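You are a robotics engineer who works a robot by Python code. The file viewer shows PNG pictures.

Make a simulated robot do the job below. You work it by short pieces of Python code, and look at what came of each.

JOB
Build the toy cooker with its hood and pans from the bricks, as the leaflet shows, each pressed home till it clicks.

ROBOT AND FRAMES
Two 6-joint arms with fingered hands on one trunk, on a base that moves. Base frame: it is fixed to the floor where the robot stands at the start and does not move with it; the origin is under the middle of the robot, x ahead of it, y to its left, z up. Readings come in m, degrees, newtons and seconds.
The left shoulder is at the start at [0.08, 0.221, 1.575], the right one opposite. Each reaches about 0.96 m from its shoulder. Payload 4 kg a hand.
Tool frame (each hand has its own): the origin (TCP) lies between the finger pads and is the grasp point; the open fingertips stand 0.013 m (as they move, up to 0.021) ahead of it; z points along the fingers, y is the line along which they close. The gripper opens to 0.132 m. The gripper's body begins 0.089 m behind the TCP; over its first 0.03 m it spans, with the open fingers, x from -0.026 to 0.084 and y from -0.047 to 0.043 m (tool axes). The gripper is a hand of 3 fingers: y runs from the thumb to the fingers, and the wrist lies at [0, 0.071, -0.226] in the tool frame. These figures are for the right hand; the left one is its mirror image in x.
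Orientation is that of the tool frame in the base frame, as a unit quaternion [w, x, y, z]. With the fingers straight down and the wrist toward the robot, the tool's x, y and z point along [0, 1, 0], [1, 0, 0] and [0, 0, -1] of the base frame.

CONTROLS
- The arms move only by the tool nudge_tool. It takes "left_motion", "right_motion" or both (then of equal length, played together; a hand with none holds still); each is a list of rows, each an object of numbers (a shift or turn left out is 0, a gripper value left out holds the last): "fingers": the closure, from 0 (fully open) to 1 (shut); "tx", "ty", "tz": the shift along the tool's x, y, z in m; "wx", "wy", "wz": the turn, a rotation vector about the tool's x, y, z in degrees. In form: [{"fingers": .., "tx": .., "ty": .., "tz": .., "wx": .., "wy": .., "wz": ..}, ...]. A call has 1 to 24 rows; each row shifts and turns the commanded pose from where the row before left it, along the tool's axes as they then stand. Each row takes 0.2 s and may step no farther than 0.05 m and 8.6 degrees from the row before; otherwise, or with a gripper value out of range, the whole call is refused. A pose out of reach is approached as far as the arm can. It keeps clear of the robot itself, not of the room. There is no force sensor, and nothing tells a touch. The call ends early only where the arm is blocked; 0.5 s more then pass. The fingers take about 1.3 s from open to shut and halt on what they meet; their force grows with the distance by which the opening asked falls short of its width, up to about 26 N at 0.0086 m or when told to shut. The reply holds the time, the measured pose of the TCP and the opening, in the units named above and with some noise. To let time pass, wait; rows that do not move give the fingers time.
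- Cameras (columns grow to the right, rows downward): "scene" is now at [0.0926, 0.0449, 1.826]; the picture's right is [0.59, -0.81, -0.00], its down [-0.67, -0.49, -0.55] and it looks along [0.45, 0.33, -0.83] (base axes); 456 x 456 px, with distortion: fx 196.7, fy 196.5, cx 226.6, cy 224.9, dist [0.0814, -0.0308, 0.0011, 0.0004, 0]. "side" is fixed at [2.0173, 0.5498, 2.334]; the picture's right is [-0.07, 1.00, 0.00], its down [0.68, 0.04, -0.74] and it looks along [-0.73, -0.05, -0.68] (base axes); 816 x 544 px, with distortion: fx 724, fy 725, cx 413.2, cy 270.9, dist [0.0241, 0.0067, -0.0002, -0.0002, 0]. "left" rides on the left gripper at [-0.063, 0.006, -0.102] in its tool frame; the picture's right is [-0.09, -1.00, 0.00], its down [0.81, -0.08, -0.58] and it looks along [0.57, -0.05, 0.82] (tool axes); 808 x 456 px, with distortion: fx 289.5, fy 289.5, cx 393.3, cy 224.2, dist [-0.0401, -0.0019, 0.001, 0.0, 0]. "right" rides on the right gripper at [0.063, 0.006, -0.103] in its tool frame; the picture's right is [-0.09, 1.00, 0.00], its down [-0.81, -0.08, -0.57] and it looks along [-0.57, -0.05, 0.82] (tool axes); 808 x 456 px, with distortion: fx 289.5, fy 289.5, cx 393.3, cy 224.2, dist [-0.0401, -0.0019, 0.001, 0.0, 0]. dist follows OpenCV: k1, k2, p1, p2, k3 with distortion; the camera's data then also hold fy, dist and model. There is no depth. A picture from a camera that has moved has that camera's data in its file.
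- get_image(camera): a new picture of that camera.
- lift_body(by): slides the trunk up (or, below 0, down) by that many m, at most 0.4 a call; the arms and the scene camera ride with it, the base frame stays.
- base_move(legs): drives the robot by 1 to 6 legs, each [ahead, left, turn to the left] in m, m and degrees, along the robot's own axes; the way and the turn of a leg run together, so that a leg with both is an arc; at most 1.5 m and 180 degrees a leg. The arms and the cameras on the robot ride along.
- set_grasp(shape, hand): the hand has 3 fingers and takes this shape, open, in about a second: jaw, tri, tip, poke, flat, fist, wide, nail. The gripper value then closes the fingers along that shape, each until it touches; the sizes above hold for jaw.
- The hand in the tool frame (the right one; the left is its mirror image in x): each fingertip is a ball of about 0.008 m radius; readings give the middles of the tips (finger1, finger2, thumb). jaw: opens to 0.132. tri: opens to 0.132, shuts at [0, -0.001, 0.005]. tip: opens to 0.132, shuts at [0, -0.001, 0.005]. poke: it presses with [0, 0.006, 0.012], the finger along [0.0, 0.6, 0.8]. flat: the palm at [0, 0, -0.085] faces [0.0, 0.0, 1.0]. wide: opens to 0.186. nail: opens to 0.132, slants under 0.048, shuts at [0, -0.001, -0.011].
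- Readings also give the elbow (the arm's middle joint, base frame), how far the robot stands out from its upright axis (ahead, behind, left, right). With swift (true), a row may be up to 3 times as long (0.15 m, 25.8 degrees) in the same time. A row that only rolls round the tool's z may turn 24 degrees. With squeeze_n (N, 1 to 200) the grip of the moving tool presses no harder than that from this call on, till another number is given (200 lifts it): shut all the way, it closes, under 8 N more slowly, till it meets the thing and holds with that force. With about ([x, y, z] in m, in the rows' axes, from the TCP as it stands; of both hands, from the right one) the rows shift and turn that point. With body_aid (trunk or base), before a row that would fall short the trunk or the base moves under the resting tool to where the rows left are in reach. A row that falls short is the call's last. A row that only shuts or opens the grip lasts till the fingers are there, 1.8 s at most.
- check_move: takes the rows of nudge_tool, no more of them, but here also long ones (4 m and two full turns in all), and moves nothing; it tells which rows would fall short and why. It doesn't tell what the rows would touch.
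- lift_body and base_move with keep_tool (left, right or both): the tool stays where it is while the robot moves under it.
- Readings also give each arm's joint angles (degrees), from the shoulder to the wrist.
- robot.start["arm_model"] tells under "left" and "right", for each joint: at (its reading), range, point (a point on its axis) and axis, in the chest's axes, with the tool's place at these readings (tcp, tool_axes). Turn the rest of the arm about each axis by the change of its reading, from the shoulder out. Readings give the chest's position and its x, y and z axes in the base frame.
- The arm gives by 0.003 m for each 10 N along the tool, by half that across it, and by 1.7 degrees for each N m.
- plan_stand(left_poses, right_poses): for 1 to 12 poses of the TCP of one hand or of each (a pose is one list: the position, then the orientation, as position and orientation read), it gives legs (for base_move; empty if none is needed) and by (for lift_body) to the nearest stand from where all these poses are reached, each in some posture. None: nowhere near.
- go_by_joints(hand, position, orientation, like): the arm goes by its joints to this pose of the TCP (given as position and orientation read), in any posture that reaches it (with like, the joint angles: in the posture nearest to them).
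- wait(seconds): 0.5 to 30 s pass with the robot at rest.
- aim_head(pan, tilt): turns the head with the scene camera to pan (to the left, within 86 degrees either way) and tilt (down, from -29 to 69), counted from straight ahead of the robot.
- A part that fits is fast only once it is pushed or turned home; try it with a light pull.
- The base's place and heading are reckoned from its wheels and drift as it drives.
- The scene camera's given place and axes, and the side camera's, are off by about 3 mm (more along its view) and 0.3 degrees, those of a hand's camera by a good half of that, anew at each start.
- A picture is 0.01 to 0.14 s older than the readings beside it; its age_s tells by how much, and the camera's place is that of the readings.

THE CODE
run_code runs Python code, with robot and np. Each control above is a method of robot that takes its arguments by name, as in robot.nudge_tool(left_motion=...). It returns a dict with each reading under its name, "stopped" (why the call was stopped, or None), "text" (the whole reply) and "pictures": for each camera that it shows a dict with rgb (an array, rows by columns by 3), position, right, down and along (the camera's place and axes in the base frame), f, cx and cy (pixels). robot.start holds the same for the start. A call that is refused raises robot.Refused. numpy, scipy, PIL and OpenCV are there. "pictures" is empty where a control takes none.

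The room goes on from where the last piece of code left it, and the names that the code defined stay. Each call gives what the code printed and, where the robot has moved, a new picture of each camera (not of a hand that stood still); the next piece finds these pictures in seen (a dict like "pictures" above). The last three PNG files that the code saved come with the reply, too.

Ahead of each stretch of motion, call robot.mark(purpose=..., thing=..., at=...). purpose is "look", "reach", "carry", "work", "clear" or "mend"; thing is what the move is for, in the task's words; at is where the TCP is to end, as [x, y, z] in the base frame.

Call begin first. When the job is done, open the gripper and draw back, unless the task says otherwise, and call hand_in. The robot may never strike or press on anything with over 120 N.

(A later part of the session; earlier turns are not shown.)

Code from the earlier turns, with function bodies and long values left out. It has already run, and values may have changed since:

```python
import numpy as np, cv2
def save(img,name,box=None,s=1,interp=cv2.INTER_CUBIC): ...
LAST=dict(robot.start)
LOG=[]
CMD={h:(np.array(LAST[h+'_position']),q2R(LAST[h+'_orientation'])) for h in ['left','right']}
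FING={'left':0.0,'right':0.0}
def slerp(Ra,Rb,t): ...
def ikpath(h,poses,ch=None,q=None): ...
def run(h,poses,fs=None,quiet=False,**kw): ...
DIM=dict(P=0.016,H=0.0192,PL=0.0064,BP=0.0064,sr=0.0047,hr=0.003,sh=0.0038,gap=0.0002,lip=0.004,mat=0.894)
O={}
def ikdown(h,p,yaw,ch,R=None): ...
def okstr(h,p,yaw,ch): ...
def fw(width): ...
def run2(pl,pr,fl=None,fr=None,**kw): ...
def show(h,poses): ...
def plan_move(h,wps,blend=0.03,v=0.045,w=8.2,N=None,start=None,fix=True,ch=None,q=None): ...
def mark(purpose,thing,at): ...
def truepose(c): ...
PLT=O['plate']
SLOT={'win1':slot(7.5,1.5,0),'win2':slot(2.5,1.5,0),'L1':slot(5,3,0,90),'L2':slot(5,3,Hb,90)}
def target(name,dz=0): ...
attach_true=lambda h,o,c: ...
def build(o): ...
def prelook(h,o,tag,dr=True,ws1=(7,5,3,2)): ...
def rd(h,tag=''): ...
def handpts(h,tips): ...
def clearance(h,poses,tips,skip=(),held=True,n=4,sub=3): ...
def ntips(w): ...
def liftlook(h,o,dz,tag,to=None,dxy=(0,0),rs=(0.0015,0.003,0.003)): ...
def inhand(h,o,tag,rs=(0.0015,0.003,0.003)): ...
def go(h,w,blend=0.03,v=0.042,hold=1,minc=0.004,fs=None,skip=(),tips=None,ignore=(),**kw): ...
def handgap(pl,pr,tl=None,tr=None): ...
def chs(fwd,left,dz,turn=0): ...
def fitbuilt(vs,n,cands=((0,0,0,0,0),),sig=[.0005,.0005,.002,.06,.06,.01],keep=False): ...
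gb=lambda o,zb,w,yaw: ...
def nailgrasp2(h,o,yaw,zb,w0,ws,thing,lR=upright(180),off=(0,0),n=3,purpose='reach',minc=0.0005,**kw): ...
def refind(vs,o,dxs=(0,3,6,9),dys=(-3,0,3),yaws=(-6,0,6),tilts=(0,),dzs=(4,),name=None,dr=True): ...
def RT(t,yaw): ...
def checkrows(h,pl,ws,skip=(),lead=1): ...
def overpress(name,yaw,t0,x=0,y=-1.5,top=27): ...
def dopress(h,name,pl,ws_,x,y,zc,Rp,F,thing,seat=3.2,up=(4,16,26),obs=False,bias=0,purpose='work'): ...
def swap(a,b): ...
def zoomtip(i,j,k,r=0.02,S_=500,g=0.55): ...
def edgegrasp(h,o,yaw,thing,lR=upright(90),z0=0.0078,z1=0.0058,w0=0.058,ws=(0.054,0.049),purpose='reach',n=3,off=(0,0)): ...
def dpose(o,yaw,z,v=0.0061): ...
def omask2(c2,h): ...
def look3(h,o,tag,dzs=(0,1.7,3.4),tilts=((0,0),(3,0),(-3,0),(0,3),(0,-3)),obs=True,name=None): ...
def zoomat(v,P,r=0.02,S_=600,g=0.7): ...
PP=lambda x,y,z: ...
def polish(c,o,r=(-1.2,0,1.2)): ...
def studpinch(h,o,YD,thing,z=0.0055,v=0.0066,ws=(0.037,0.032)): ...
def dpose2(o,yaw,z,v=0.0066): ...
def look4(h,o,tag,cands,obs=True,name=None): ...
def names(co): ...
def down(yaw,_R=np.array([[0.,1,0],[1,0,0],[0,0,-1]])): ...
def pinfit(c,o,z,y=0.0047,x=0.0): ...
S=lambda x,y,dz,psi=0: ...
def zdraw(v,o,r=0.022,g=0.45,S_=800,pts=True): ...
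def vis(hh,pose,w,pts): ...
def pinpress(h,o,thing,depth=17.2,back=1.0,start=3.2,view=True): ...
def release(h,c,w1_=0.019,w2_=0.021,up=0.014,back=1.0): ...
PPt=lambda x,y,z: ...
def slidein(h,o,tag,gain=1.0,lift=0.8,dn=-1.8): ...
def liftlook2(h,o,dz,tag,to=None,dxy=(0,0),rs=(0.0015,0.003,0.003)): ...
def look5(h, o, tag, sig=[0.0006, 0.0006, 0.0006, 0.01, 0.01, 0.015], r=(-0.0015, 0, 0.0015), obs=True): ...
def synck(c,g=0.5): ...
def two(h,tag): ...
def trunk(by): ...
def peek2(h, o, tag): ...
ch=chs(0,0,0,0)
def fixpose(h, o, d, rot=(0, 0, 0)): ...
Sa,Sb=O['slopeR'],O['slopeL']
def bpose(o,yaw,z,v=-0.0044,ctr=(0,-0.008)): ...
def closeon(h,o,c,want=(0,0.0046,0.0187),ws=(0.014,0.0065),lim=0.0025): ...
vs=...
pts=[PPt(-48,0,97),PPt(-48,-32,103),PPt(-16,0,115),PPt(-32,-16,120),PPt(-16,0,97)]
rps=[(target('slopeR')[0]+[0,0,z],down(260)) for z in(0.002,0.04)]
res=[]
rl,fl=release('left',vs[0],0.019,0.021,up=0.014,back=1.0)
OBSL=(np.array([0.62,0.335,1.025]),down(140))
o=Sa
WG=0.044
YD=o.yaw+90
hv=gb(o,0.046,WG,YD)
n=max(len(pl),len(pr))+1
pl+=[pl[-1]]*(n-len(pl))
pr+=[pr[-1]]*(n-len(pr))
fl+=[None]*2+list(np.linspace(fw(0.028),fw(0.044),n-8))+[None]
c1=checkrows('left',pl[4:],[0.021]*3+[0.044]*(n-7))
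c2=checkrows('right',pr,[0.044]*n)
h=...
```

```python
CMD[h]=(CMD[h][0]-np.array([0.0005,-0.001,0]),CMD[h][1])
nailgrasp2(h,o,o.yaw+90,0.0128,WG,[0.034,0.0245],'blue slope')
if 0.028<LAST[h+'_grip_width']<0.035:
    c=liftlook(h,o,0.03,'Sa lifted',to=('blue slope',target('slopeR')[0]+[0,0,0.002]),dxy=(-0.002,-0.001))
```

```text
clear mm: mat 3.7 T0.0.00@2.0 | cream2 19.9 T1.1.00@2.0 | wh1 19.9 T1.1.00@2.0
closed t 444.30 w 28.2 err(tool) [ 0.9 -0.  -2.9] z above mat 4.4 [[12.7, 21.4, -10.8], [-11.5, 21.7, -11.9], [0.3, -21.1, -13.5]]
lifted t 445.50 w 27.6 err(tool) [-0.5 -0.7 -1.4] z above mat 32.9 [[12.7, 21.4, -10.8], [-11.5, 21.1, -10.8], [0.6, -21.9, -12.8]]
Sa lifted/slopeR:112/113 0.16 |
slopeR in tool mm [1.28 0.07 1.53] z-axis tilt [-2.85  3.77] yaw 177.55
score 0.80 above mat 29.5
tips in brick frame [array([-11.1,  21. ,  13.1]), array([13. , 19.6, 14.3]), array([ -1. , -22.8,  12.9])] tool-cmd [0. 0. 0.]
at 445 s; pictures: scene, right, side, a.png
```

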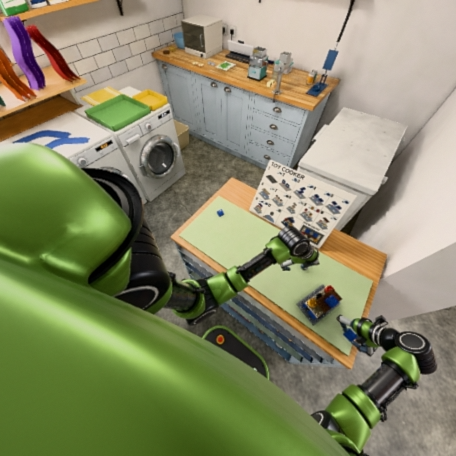

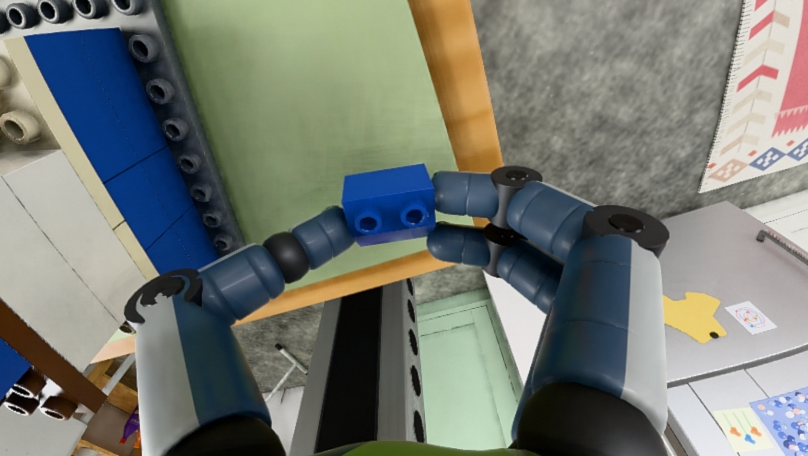

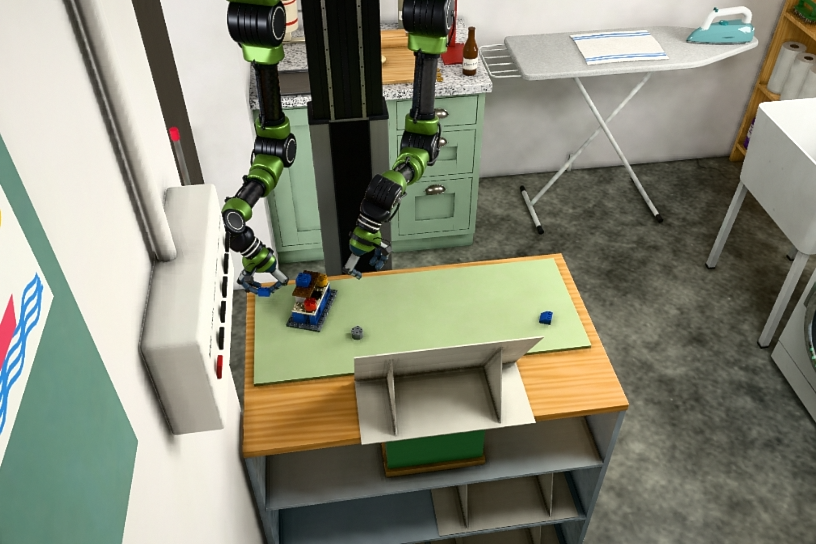

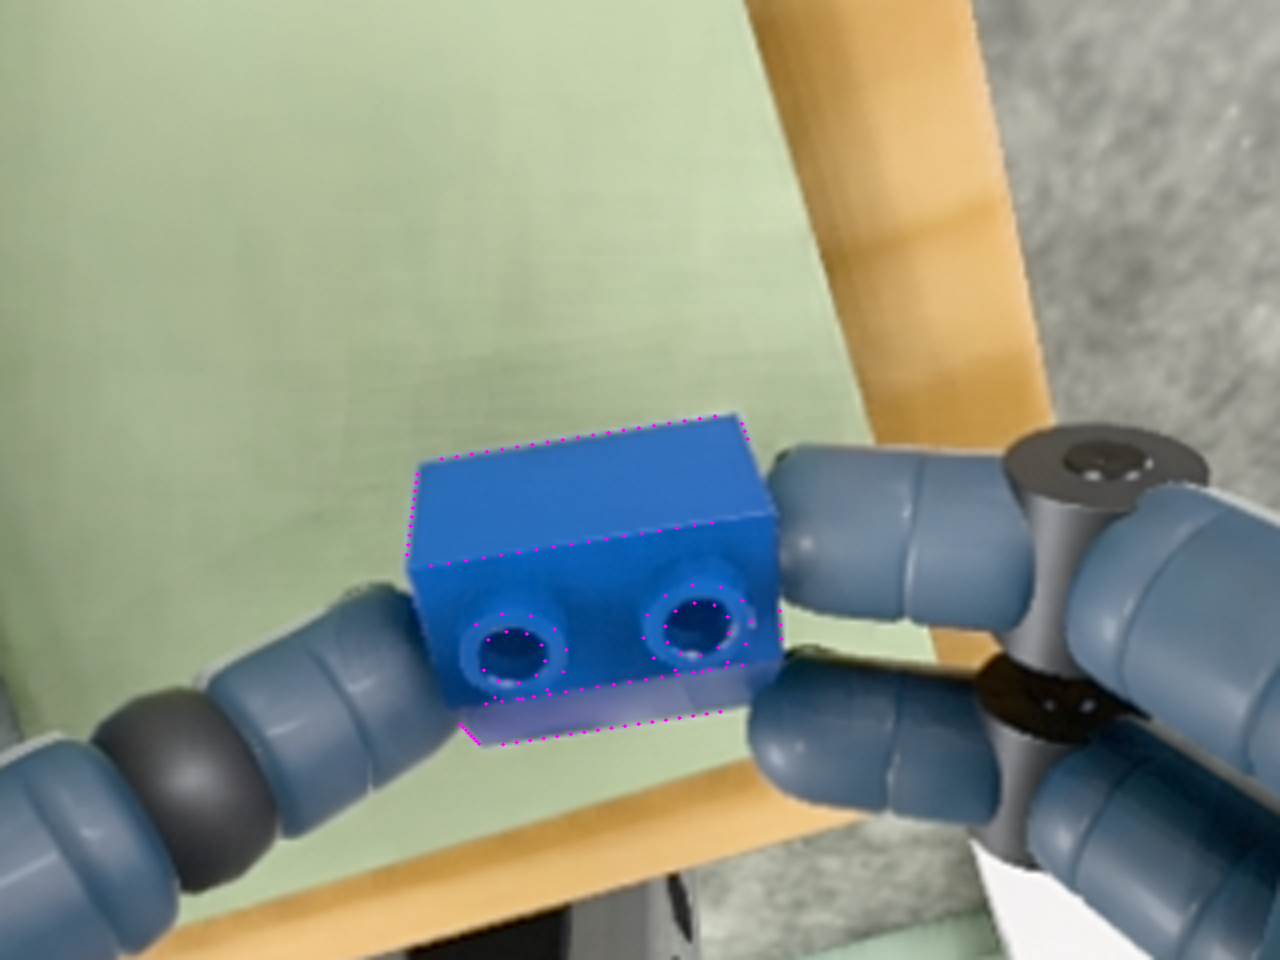

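```python
import inspect
import os,glob
print(os.getcwd(),sorted(glob.glob('*.png'))[:80])
ims=[robot.get_image(camera=c)['pictures'][c]['rgb'] for c in ('left','right')]
save(np.concatenate(ims,0),'a.png')
```

```text
/workdir/runs/start0 ['a.png', 'b.png', 'c.png', 'scene.png', 'side.png']
at 445 s; pictures: a.png
```

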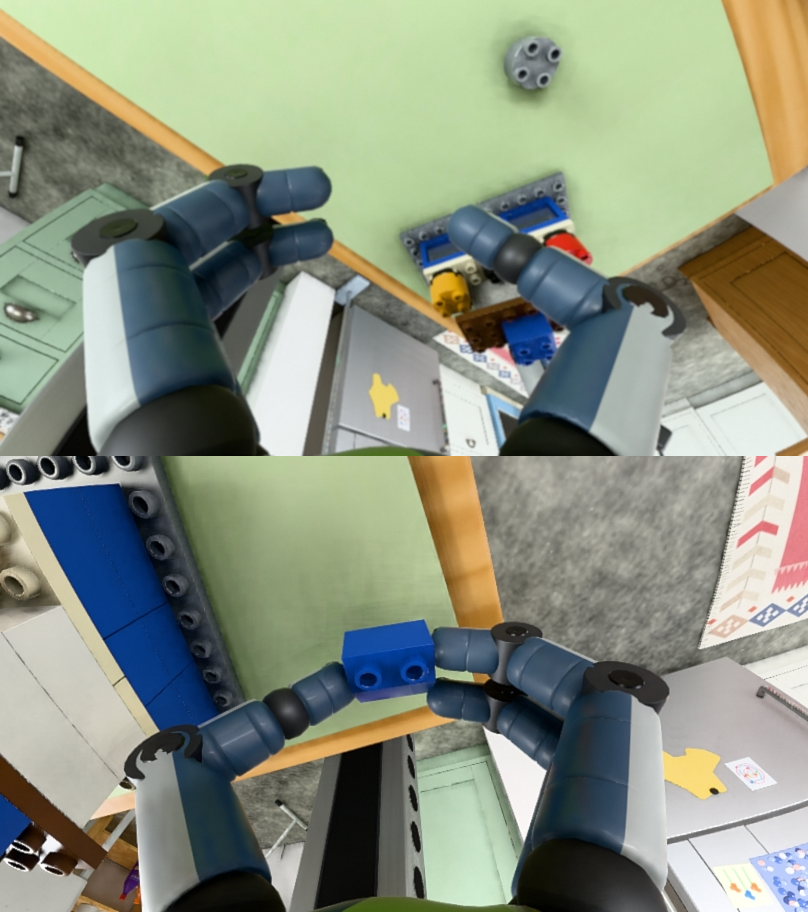

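```python
print([(i,c['cam'],c['tag']) for i,c in enumerate(LOG) if 'leaf' in c['tag'].lower() or i<14])
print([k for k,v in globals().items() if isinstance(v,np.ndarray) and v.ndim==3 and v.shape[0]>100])
print(Sa.kind,Sa.nx,Sa.ny,Sa.h(),O['brown'].nx,O['brown'].ny)
print(DIM)
```

```text
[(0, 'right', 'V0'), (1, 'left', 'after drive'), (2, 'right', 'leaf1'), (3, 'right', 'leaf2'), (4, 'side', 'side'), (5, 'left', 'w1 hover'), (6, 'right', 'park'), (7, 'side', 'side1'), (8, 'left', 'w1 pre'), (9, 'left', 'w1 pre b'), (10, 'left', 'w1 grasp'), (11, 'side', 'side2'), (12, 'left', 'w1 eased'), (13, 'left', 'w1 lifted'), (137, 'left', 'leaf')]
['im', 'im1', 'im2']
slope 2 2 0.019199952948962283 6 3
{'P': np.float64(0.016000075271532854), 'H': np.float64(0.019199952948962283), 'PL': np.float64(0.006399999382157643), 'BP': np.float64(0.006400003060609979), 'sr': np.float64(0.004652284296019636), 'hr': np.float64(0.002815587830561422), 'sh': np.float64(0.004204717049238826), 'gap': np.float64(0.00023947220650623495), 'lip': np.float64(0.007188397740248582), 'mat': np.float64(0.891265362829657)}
at 445 s; pictures: none, as the robot has not moved
```

```python
save(LOG[2]['rgb'],'a.png',s=2);save(LOG[3]['rgb'],'b.png',s=2);save(LOG[137]['rgb'],'c.png',s=2)
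```

```text
at 445 s; pictures: a.png, b.png, c.png
```

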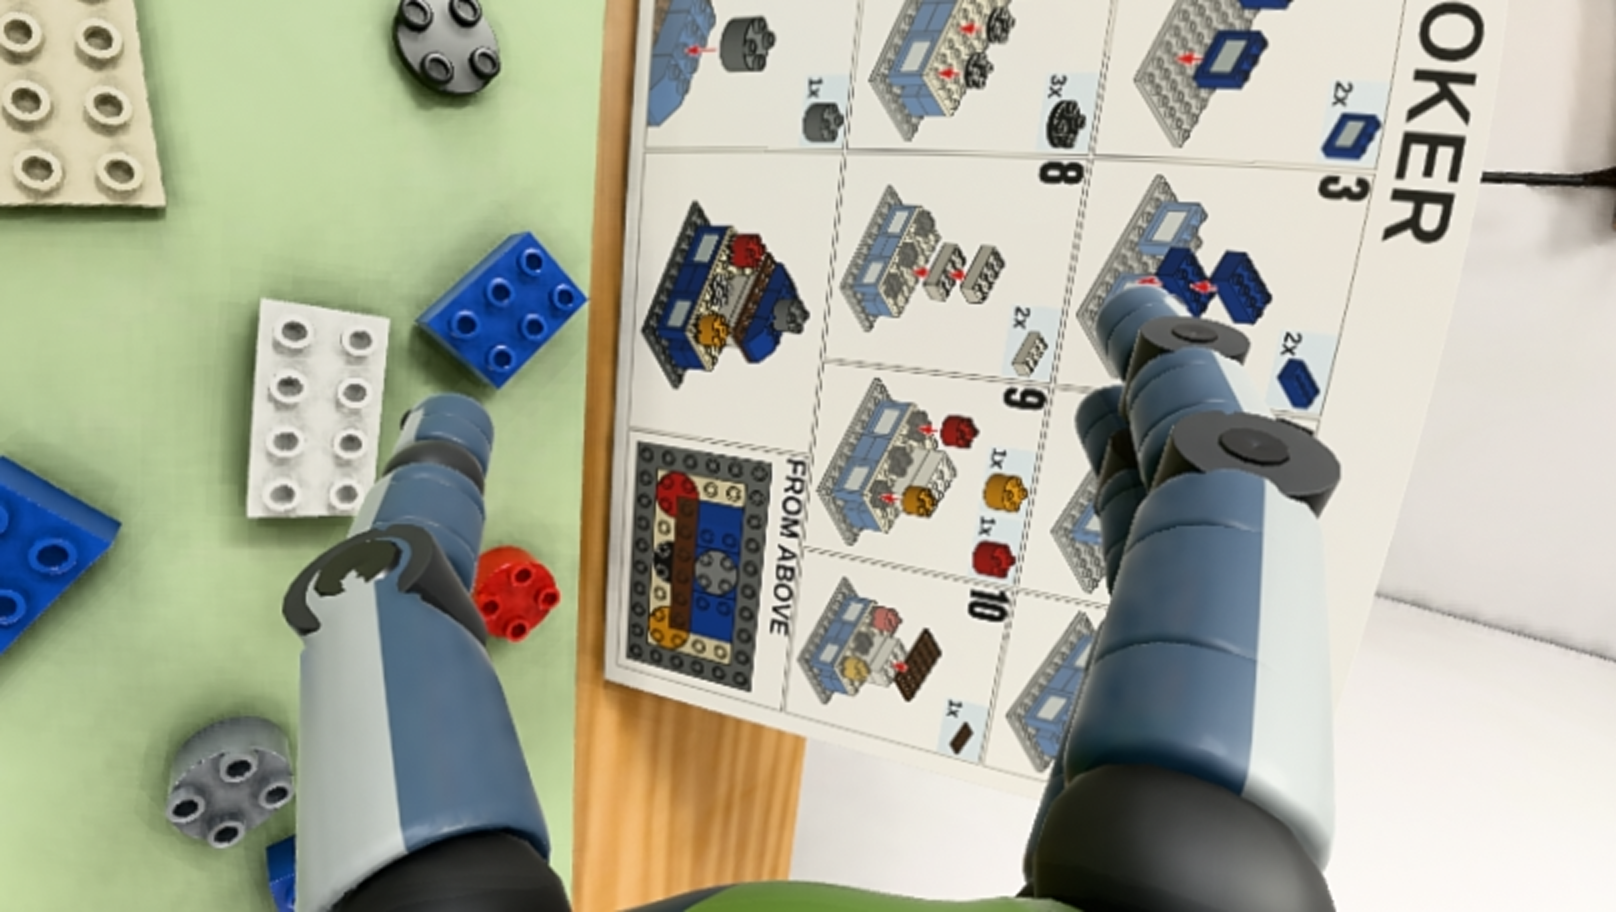

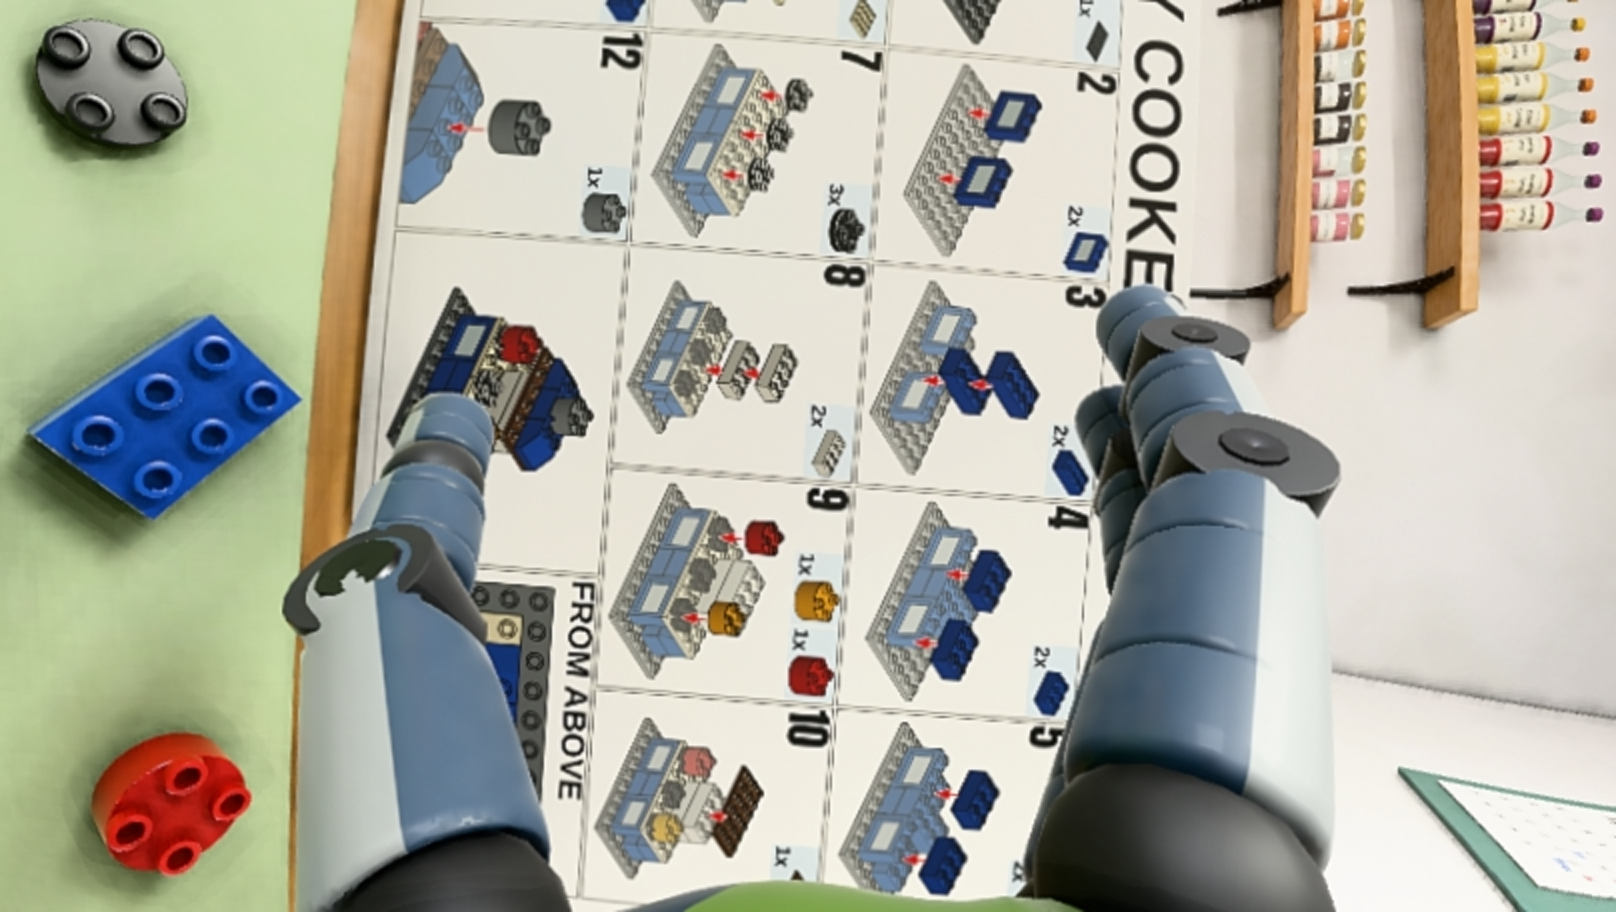

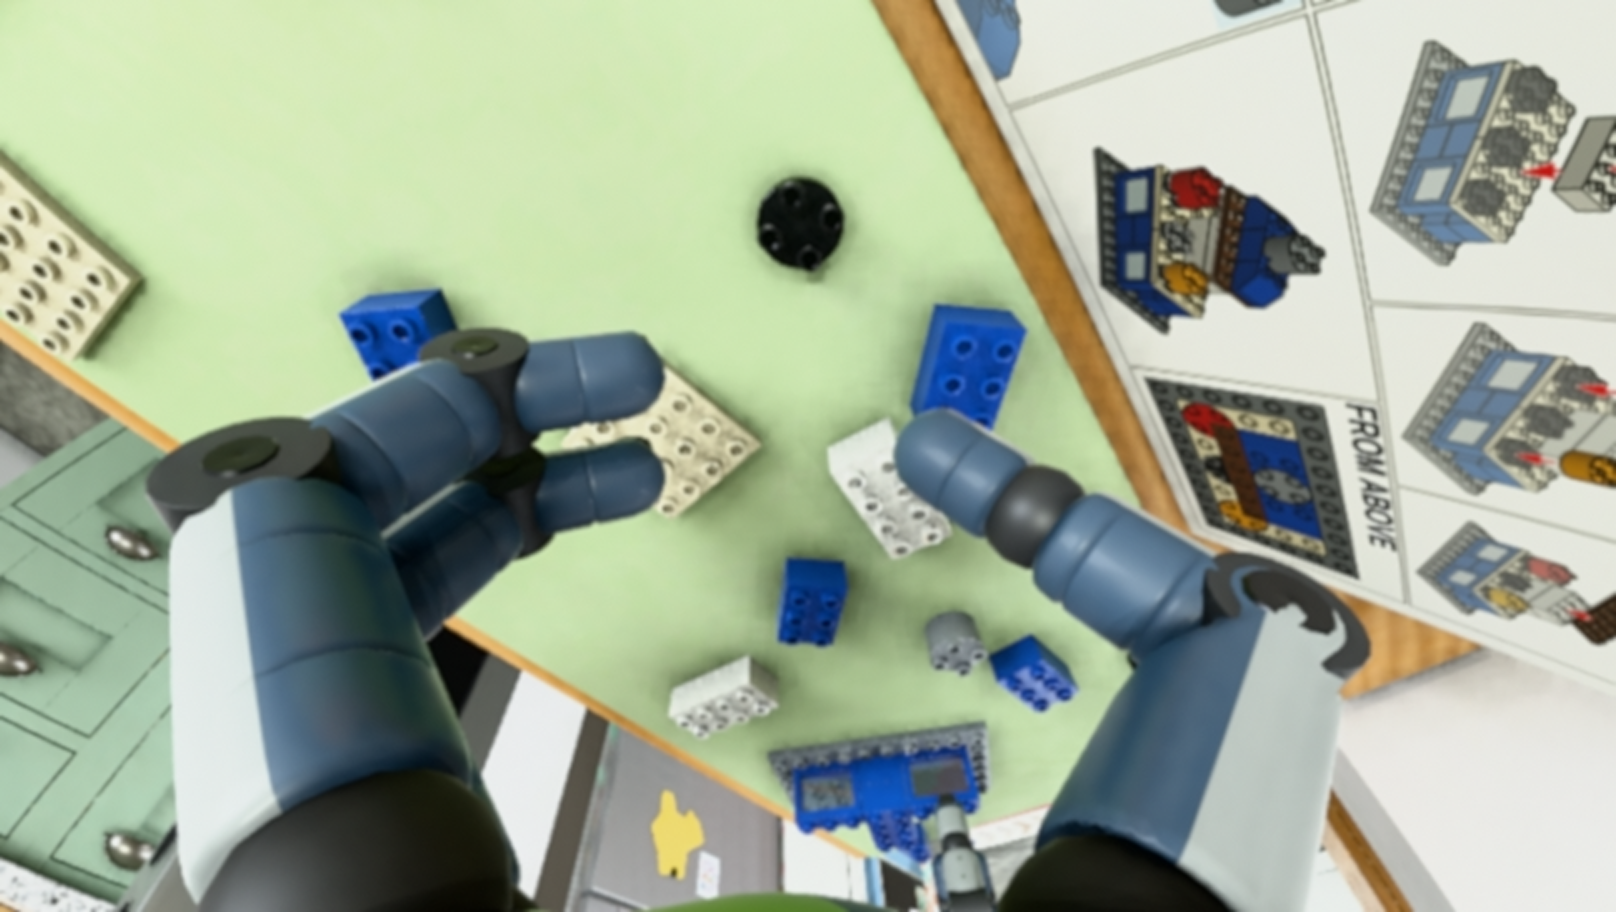

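```python
h='right';o=Sa;YL=PLT.yaw+270
hv=S(-2.0,0,9)
print(hv[0],np.degrees(np.arctan2(hv[1][1,1],hv[1][0,1])))
wps=[((0.600,0.055,0.975),down(195)),((0.590,0.115,1.012),slerp(down(240),hv[1],0.3)),S(-5,-3,20),hv]
pl=plan_move(h,wps,blend=0.03,v=0.042);show(h,pl);clearance(h,pl,LAST['right_fingertips']);print(handgap([CMD['left']],pl))
for p,R in pl: print(p.round(4),round(np.degrees(np.arctan2(R[1,1],R[0,1]))%360,1))
for dz in (5,3,1.5,0):
    print(dz);clearance(h,[S(0,0,dz)],LAST['right_fingertips'],held=False)
```

```text
[0.5944 0.1706 0.9979] -101.64718108355994
right 16 rows; max err 0.0000 q4 min 99 q6 min -93.4 q7 [ 92. 121.] bad rows [] z min 0.926
clear mm: b22 0.3 f0.0.00@15.0 | brown 4.8 held@15.0 | wh2 11.2 held@15.0 | yel 24.0 held@15.0
(np.float64(0.05531064267147129), 15)
[0.6053 0.0465 0.9259] 260.9
[0.6047 0.0476 0.9319] 252.8
[0.604  0.0486 0.9379] 244.8
[0.6034 0.0496 0.9438] 236.8
[0.6027 0.0507 0.9498] 228.8
[0.6021 0.0517 0.9558] 220.7
[0.6014 0.0527 0.9618] 212.7
[0.6005 0.0549 0.969 ] 204.7
[0.5975 0.0701 0.9842] 207.8
[0.5959 0.0797 0.9903] 215.8
[0.5943 0.0893 0.9961] 223.8
[0.5927 0.0989 1.002 ] 231.9
[0.5913 0.1107 1.0071] 239.9
[0.5905 0.1281 1.0104] 247.9
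[0.5912 0.1578 1.0081] 255.8
[0.5944 0.1706 0.9979] 258.4
5
clear mm: b22 -1.2 f0.0.00@0.0 | brown 4.5 T0.0.00@0.0 | wh2 12.0 T0.0.00@0.0 | yel 23.7 T0.0.00@0.0
3
clear mm: b22 -1.2 f0.0.00@0.0 | brown 2.5 T0.0.00@0.0 | wh2 10.1 T0.0.00@0.0 | yel 21.7 T0.0.00@0.0
1.5
clear mm: b22 -1.2 f0.0.00@0.0 | brown 1.0 T0.0.00@0.0 | wh2 8.7 T0.0.00@0.0 | yel 20.2 T0.0.00@0.0
0
clear mm: b22 -1.2 f0.0.00@0.0 | brown -0.5 T0.0.00@0.0 | wh2 7.3 T0.0.00@0.0 | yel 18.7 T0.0.00@0.0
at 445 s; pictures: none, as the robot has not moved
```

```python
c=inhand(h,o,'slope again')
print(FING['right'],LAST['right_grip_width'],np.degrees(np.arctan2(CMD[h][1][1,1],CMD[h][1][0,1])))
P_,Rr_,N_=handpts(h,LAST['right_fingertips'])
pt_,Rt_=truepose(c)
for p_,r_,n_ in zip(P_,Rr_,N_):
    q_=o.R.T@(pt_+Rt_@p_-o.p)*1000
    if q_[2]<32: print(n_,q_.round(1),r_*1000)
```

```text
slope again/slopeR:114/115 0.19 |
slopeR in tool mm [1.33 0.08 1.48] z-axis tilt [-2.9   3.83] yaw 177.42
score 0.80 above mat 29.5
tips in brick frame [array([-11. ,  21. ,  13.1]), array([13.1, 19.5, 14.3]), array([ -1. , -22.9,  12.8])] tool-cmd [0. 0. 0.]
0.8143939393939394 0.0276 -94.30584917437498
f0.0.00 [-11.   21.   13.1] 8.200000000000001
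f0.0.25 [-10.9  26.   16.2] 8.200000000000001
f0.0.50 [-10.8  31.   19.3] 8.200000000000001
f0.0.75 [-10.7  35.9  22.4] 10.5
f0.1.00 [-10.5  40.9  25.6] 10.5
f1.0.00 [-10.5  40.9  25.6] 10.5
f0.0.00 [13.1 19.5 14.3] 8.200000000000001
f0.0.25 [13.2 24.5 17.4] 8.200000000000001
f0.0.50 [13.3 29.5 20.5] 8.200000000000001
f0.0.75 [13.4 34.5 23.7] 10.5
f0.1.00 [13.5 39.4 26.8] 10.5
f1.0.00 [13.5 39.4 26.8] 10.5
T0.0.00 [ -1.  -22.9  12.8] 9.2
T0.0.25 [ -1.4 -27.5  16.3] 9.2
T0.0.50 [ -1.8 -32.2  19.9] 9.2
T0.0.75 [ -2.1 -36.9  23.5] 11.5
T0.1.00 [ -2.5 -41.5  27. ] 11.5
T1.0.00 [ -2.5 -41.5  27. ] 11.5
T1.0.25 [ -3.1 -48.4  32. ] 12.0
at 445 s; pictures: a.png
```

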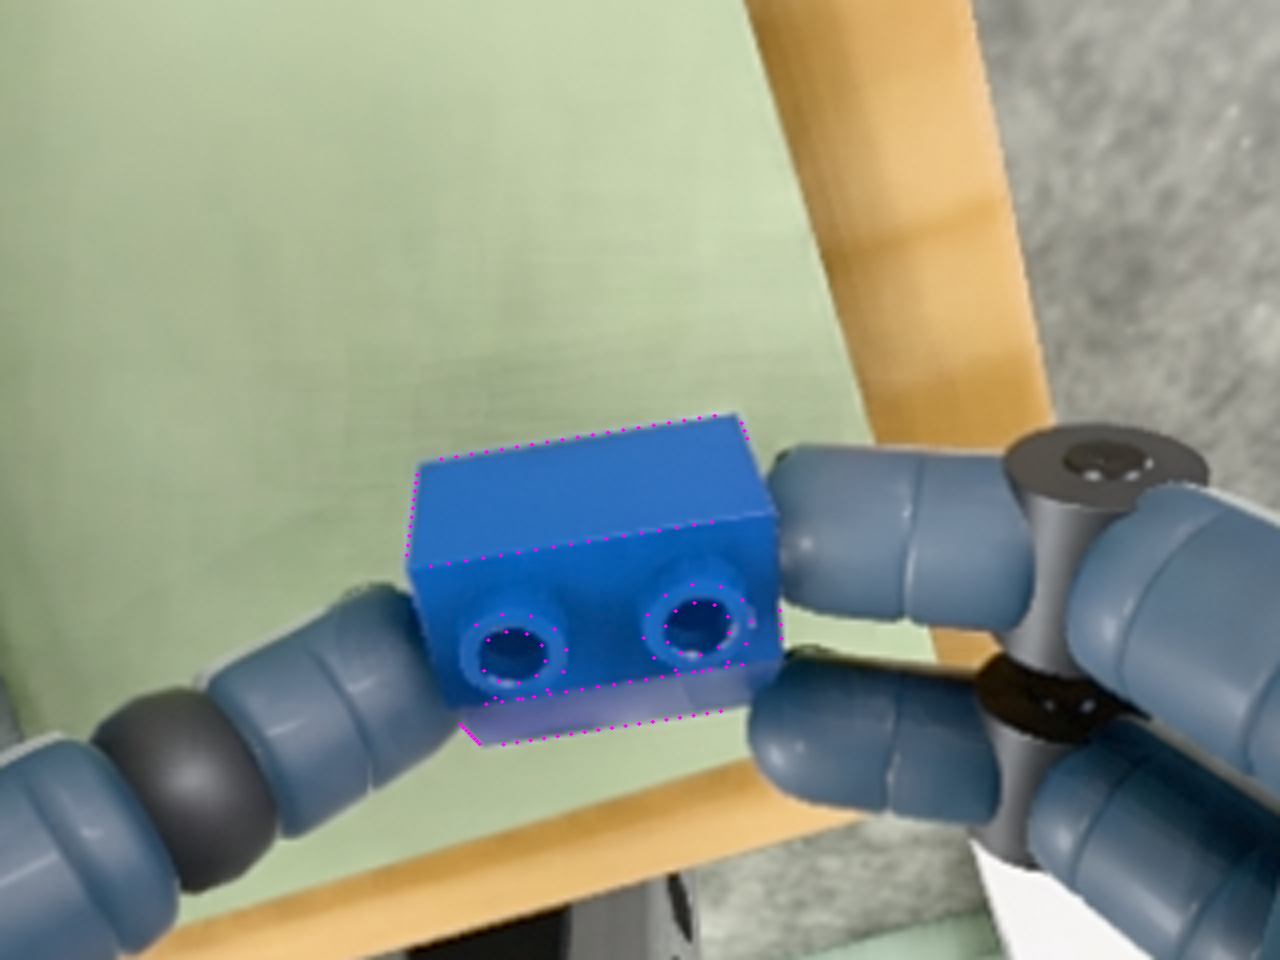

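```python
YL=PLT.yaw+270
hv=S(-2.5,0,9)
wps=[((0.598,0.058,1.003),slerp(CMD[h][1],hv[1],0.5)),S(-7,-25,26),S(-4,0,20),hv]
pl=plan_move(h,wps,blend=0.025,v=0.036)
for p,R in pl: print(p.round(4),round(np.degrees(np.arctan2(R[1,1],R[0,1]))%360,1))
clearance(h,pl[:-2],LAST['right_fingertips'])
mark('carry','near blue slope brick of the hood',hv[0])
ok=go(h,wps,blend=0.025,v=0.036,minc=0.0003)
if ok: vs=look5(h,o,'near slope hover')
```

```text
[0.6039 0.0488 0.9417] 264.8
[0.6008 0.0537 0.9741] 263.3
[0.5967 0.0685 1.0017] 261.6
[0.592  0.1001 1.0086] 260.2
[0.5877 0.1324 1.0127] 258.8
[0.5906 0.1644 1.0097] 258.2
[0.5939 0.1707 0.9978] 258.2
clear mm: b22 7.3 held@4.0 | brown 20.9 held@4.0 | wh2 23.5 T1.1.00@0.0 | wh1 30.9 T1.1.00@0.0
right 8 rows; max err 0.0000 q4 min 101 q6 min -102.4 q7 [ 91. 121.] bad rows [] z min 0.942
clear mm: b22 0.8 f0.0.00@6.0 | brown 4.8 held@6.0 | wh2 11.2 held@6.0 | yel 24.0 held@6.0
right t=447.5 pos [0.5953 0.1734 0.9979] err mm [1.4 2.7 0.1] rot err [-0.13  0.17  0.28] grip 0.0273 q [-0.9, -4.4, 0.0, 110.8, 33.6, -91.7, 121.1] chest z 1.5443 stopped None
right score 0.95 [-1.5  0.8  1.2  0.3  1.1  0.6]
left score 0.64 [-0.2  0.1  0.9  0.5  0.3  2.6]
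near slope hover/slopeR:94/94 0.36 | near slope hover/plate:59/60 0.22 | near slope hover obs/slopeR:27/27 0.10 | near slope hover obs/plate:387/422 0.42 |
ERR (array([-2.44,  2.39,  7.95]), array([-0.23,  0.26,  0.19])) | plate [0.6318 0.1802 0.8913] -9.26 | tool-cmd [ 0.06  1.91 -0.65] in tool [ 1.55 -0.12  1.84]
at 448 s; pictures: scene, right, side, a.png
```

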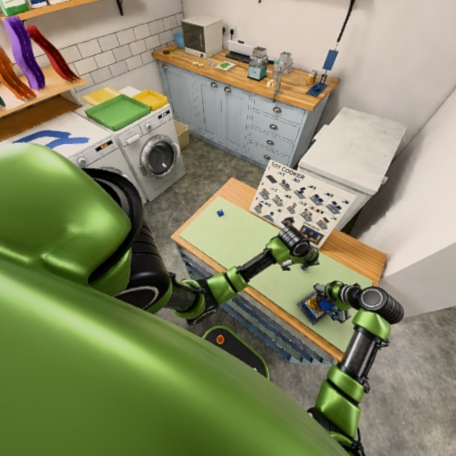

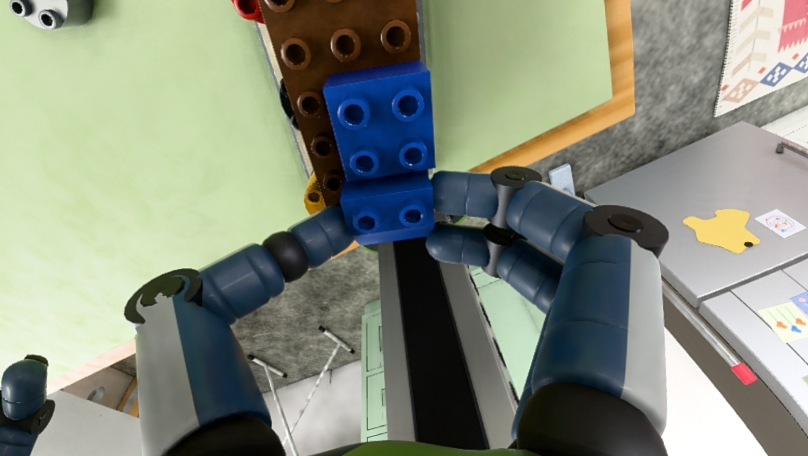

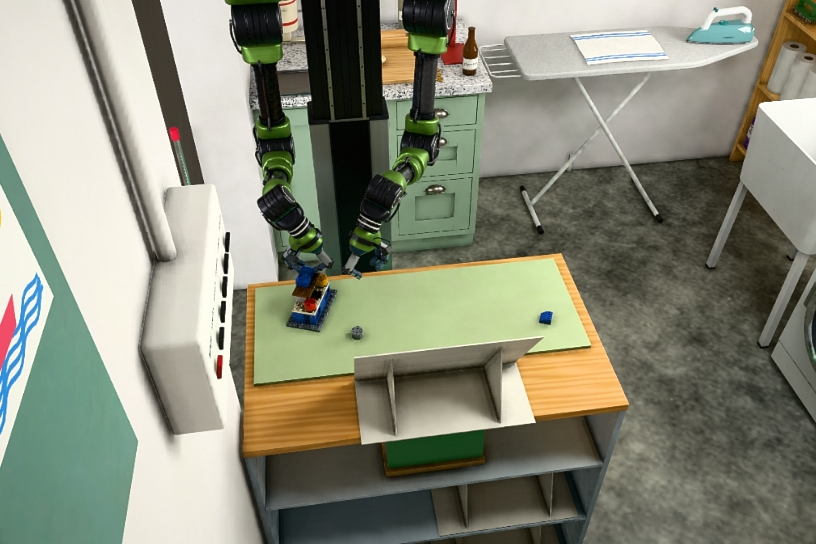

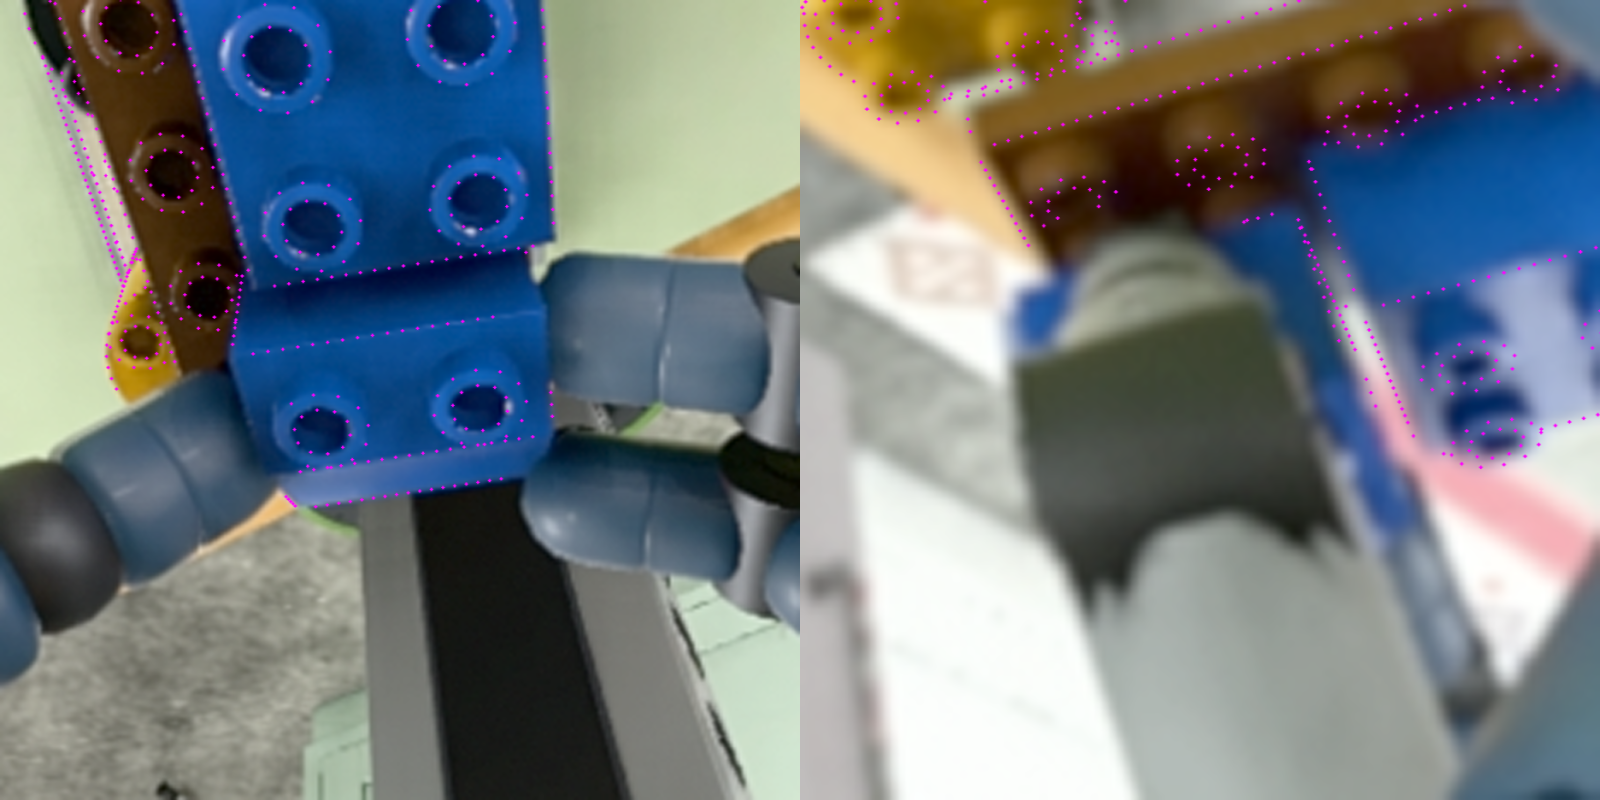

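```python
fitbuilt(vs,'b22',[(0,0,0,0,0),(0,3.2,0,0,0)],sig=[.0002,.0002,.003,.05,.05,.004])
attach_true(h,o,vs[0]);synck(vs[0],0.55)
pl=[S(-1.8,0.3,7.4),S(-0.7,0,5.6),S(-0.6,0,5.5)]
clearance(h,pl,LAST['right_fingertips'])
run(h,pl);vs=look5(h,o,'near slope low')
```

```text
cand (0, 0, 0, 0, 0) (array([-0.  ,  0.01,  0.11]), array([0.13, 0.17, 0.04])) score 0.89
  cand (0, 3.2, 0, 0, 0) (array([-0.13, -0.03,  1.12]), array([ 0.27,  0.71, -0.01])) score 0.62
best b22 (array([-0.  ,  0.01,  0.11]), array([0.13, 0.17, 0.04]))
clear mm: b22 -0.4 f0.0.00@2.0 | brown 1.3 held@2.0 | wh2 7.7 held@2.0 | yel 20.5 held@2.0
right t=448.4 pos [0.597  0.172  0.9945] err mm [ 1.4  2.  -0.2] rot err [-0.2  -0.29 -0.25] grip 0.0273 q [-0.6, -4.5, 0.0, 110.5, 33.6, -90.8, 120.7] chest z 1.5444 stopped None
right score 0.89 [ 0.1  0.1  0.   0.8 -0.2 -0.5]
left score 0.62 [-0.2  0.2  0.9 -0.1  1.   1.7]
near slope low/slopeR:86/89 0.30 | near slope low/plate:62/63 0.18 | near slope low obs/slopeR:8/9 0.24 | near slope low obs/plate:387/424 0.40 |
ERR (array([-0.23,  1.52,  4.99]), array([-0.27, -0.13, -0.22])) | plate [0.6319 0.1803 0.8913] -9.26 | tool-cmd [ 0.41  1.63 -0.46] in tool [ 1.55 -0.11  1.91]
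at 448 s; pictures: scene, side, a.png
```

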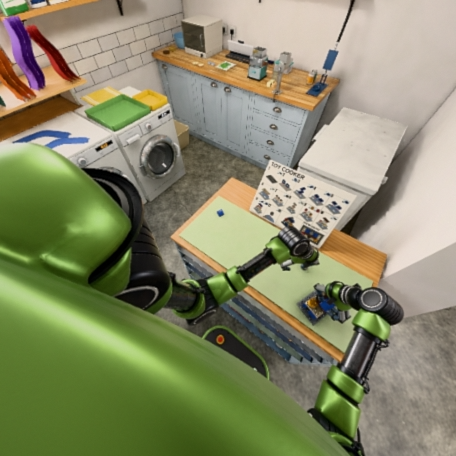

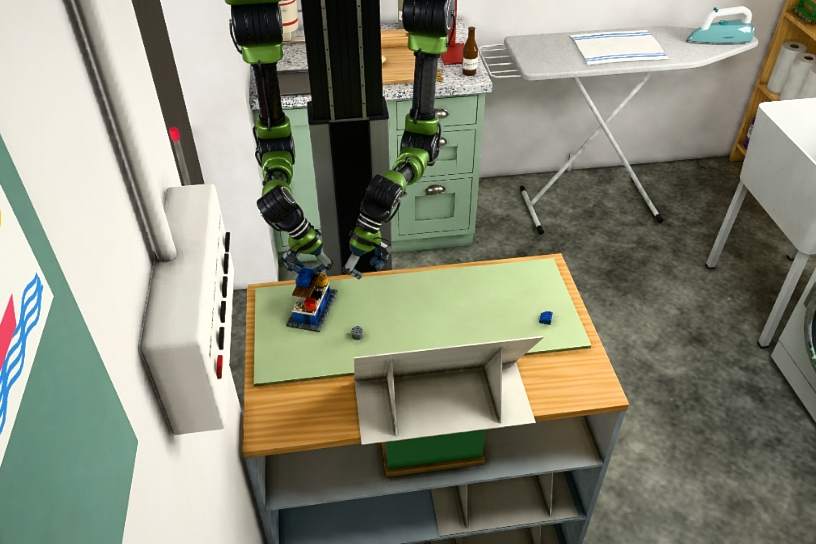

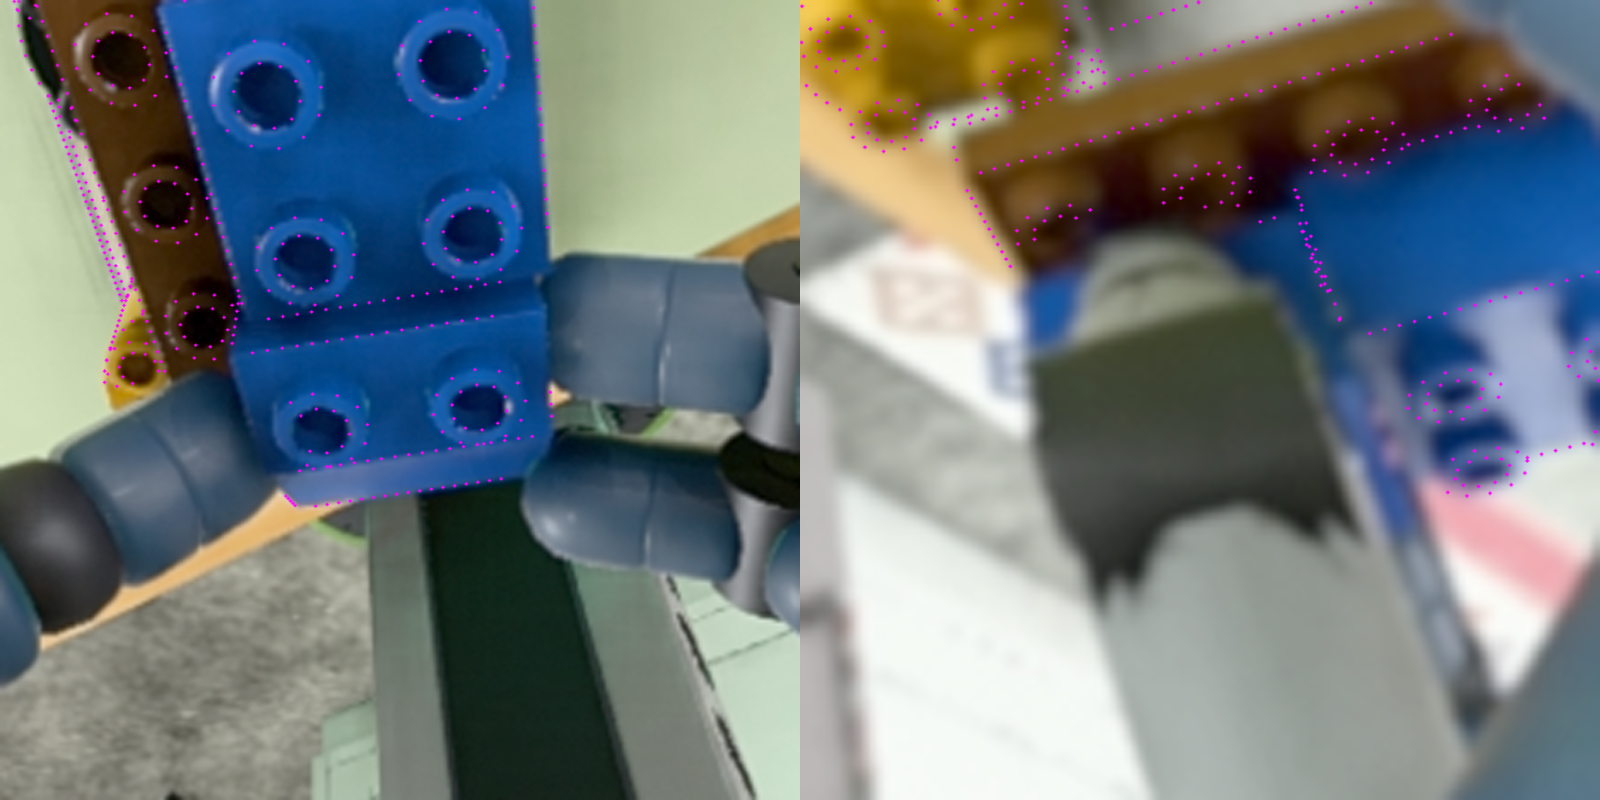

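```python
attach_true(h,o,vs[0])
pl=[fixpose(h,o,[0.0,-1.5,0.1],(0.2,0.1,0.2)),fixpose(h,o,[0.05,-1.55,-0.2],(0.2,0.1,0.2)),fixpose(h,o,[0.1,-1.55,-2.4],(0.2,0.1,0.2))]
run(h,pl);rd(h);vs=look5(h,o,'near slope on studs')
```

```text
right t=449.3 pos [0.5973 0.1692 0.9944] err mm [1.8 0.8 2.1] rot err [-0.39 -0.23  0.11] grip 0.0272 q [-0.3, -4.5, 0.0, 110.3, 33.8, -91.2, 119.9] chest z 1.5444 stopped None
 t 449.30 w 27.2 err(tool) [ 1.5 -1.  -2.3] z above mat 103.1 [[12.7, 21.4, -10.8], [-11.5, 21.1, -10.8], [-0.7, -22.2, -11.8]]
right score 0.88 [-0.4 -0.   0.9 -0.2  0.9 -0.3]
left score 0.60 [-0.2  0.2  1.   0.3  0.6  2.4]
near slope on studs/slopeR:85/86 0.21 | near slope on studs/plate:61/62 0.21 | near slope on studs obs/slopeR:4/4 0.30 | near slope on studs obs/plate:374/422 0.42 |
ERR (array([ 0.04, -0.08,  3.85]), array([-0.5 , -0.02,  0.21])) | plate [0.6319 0.1802 0.8913] -9.24 | tool-cmd [0.64 1.52 0.77] in tool [ 1.57 -0.11  1.87]
at 449 s; pictures: scene, side, a.png
```

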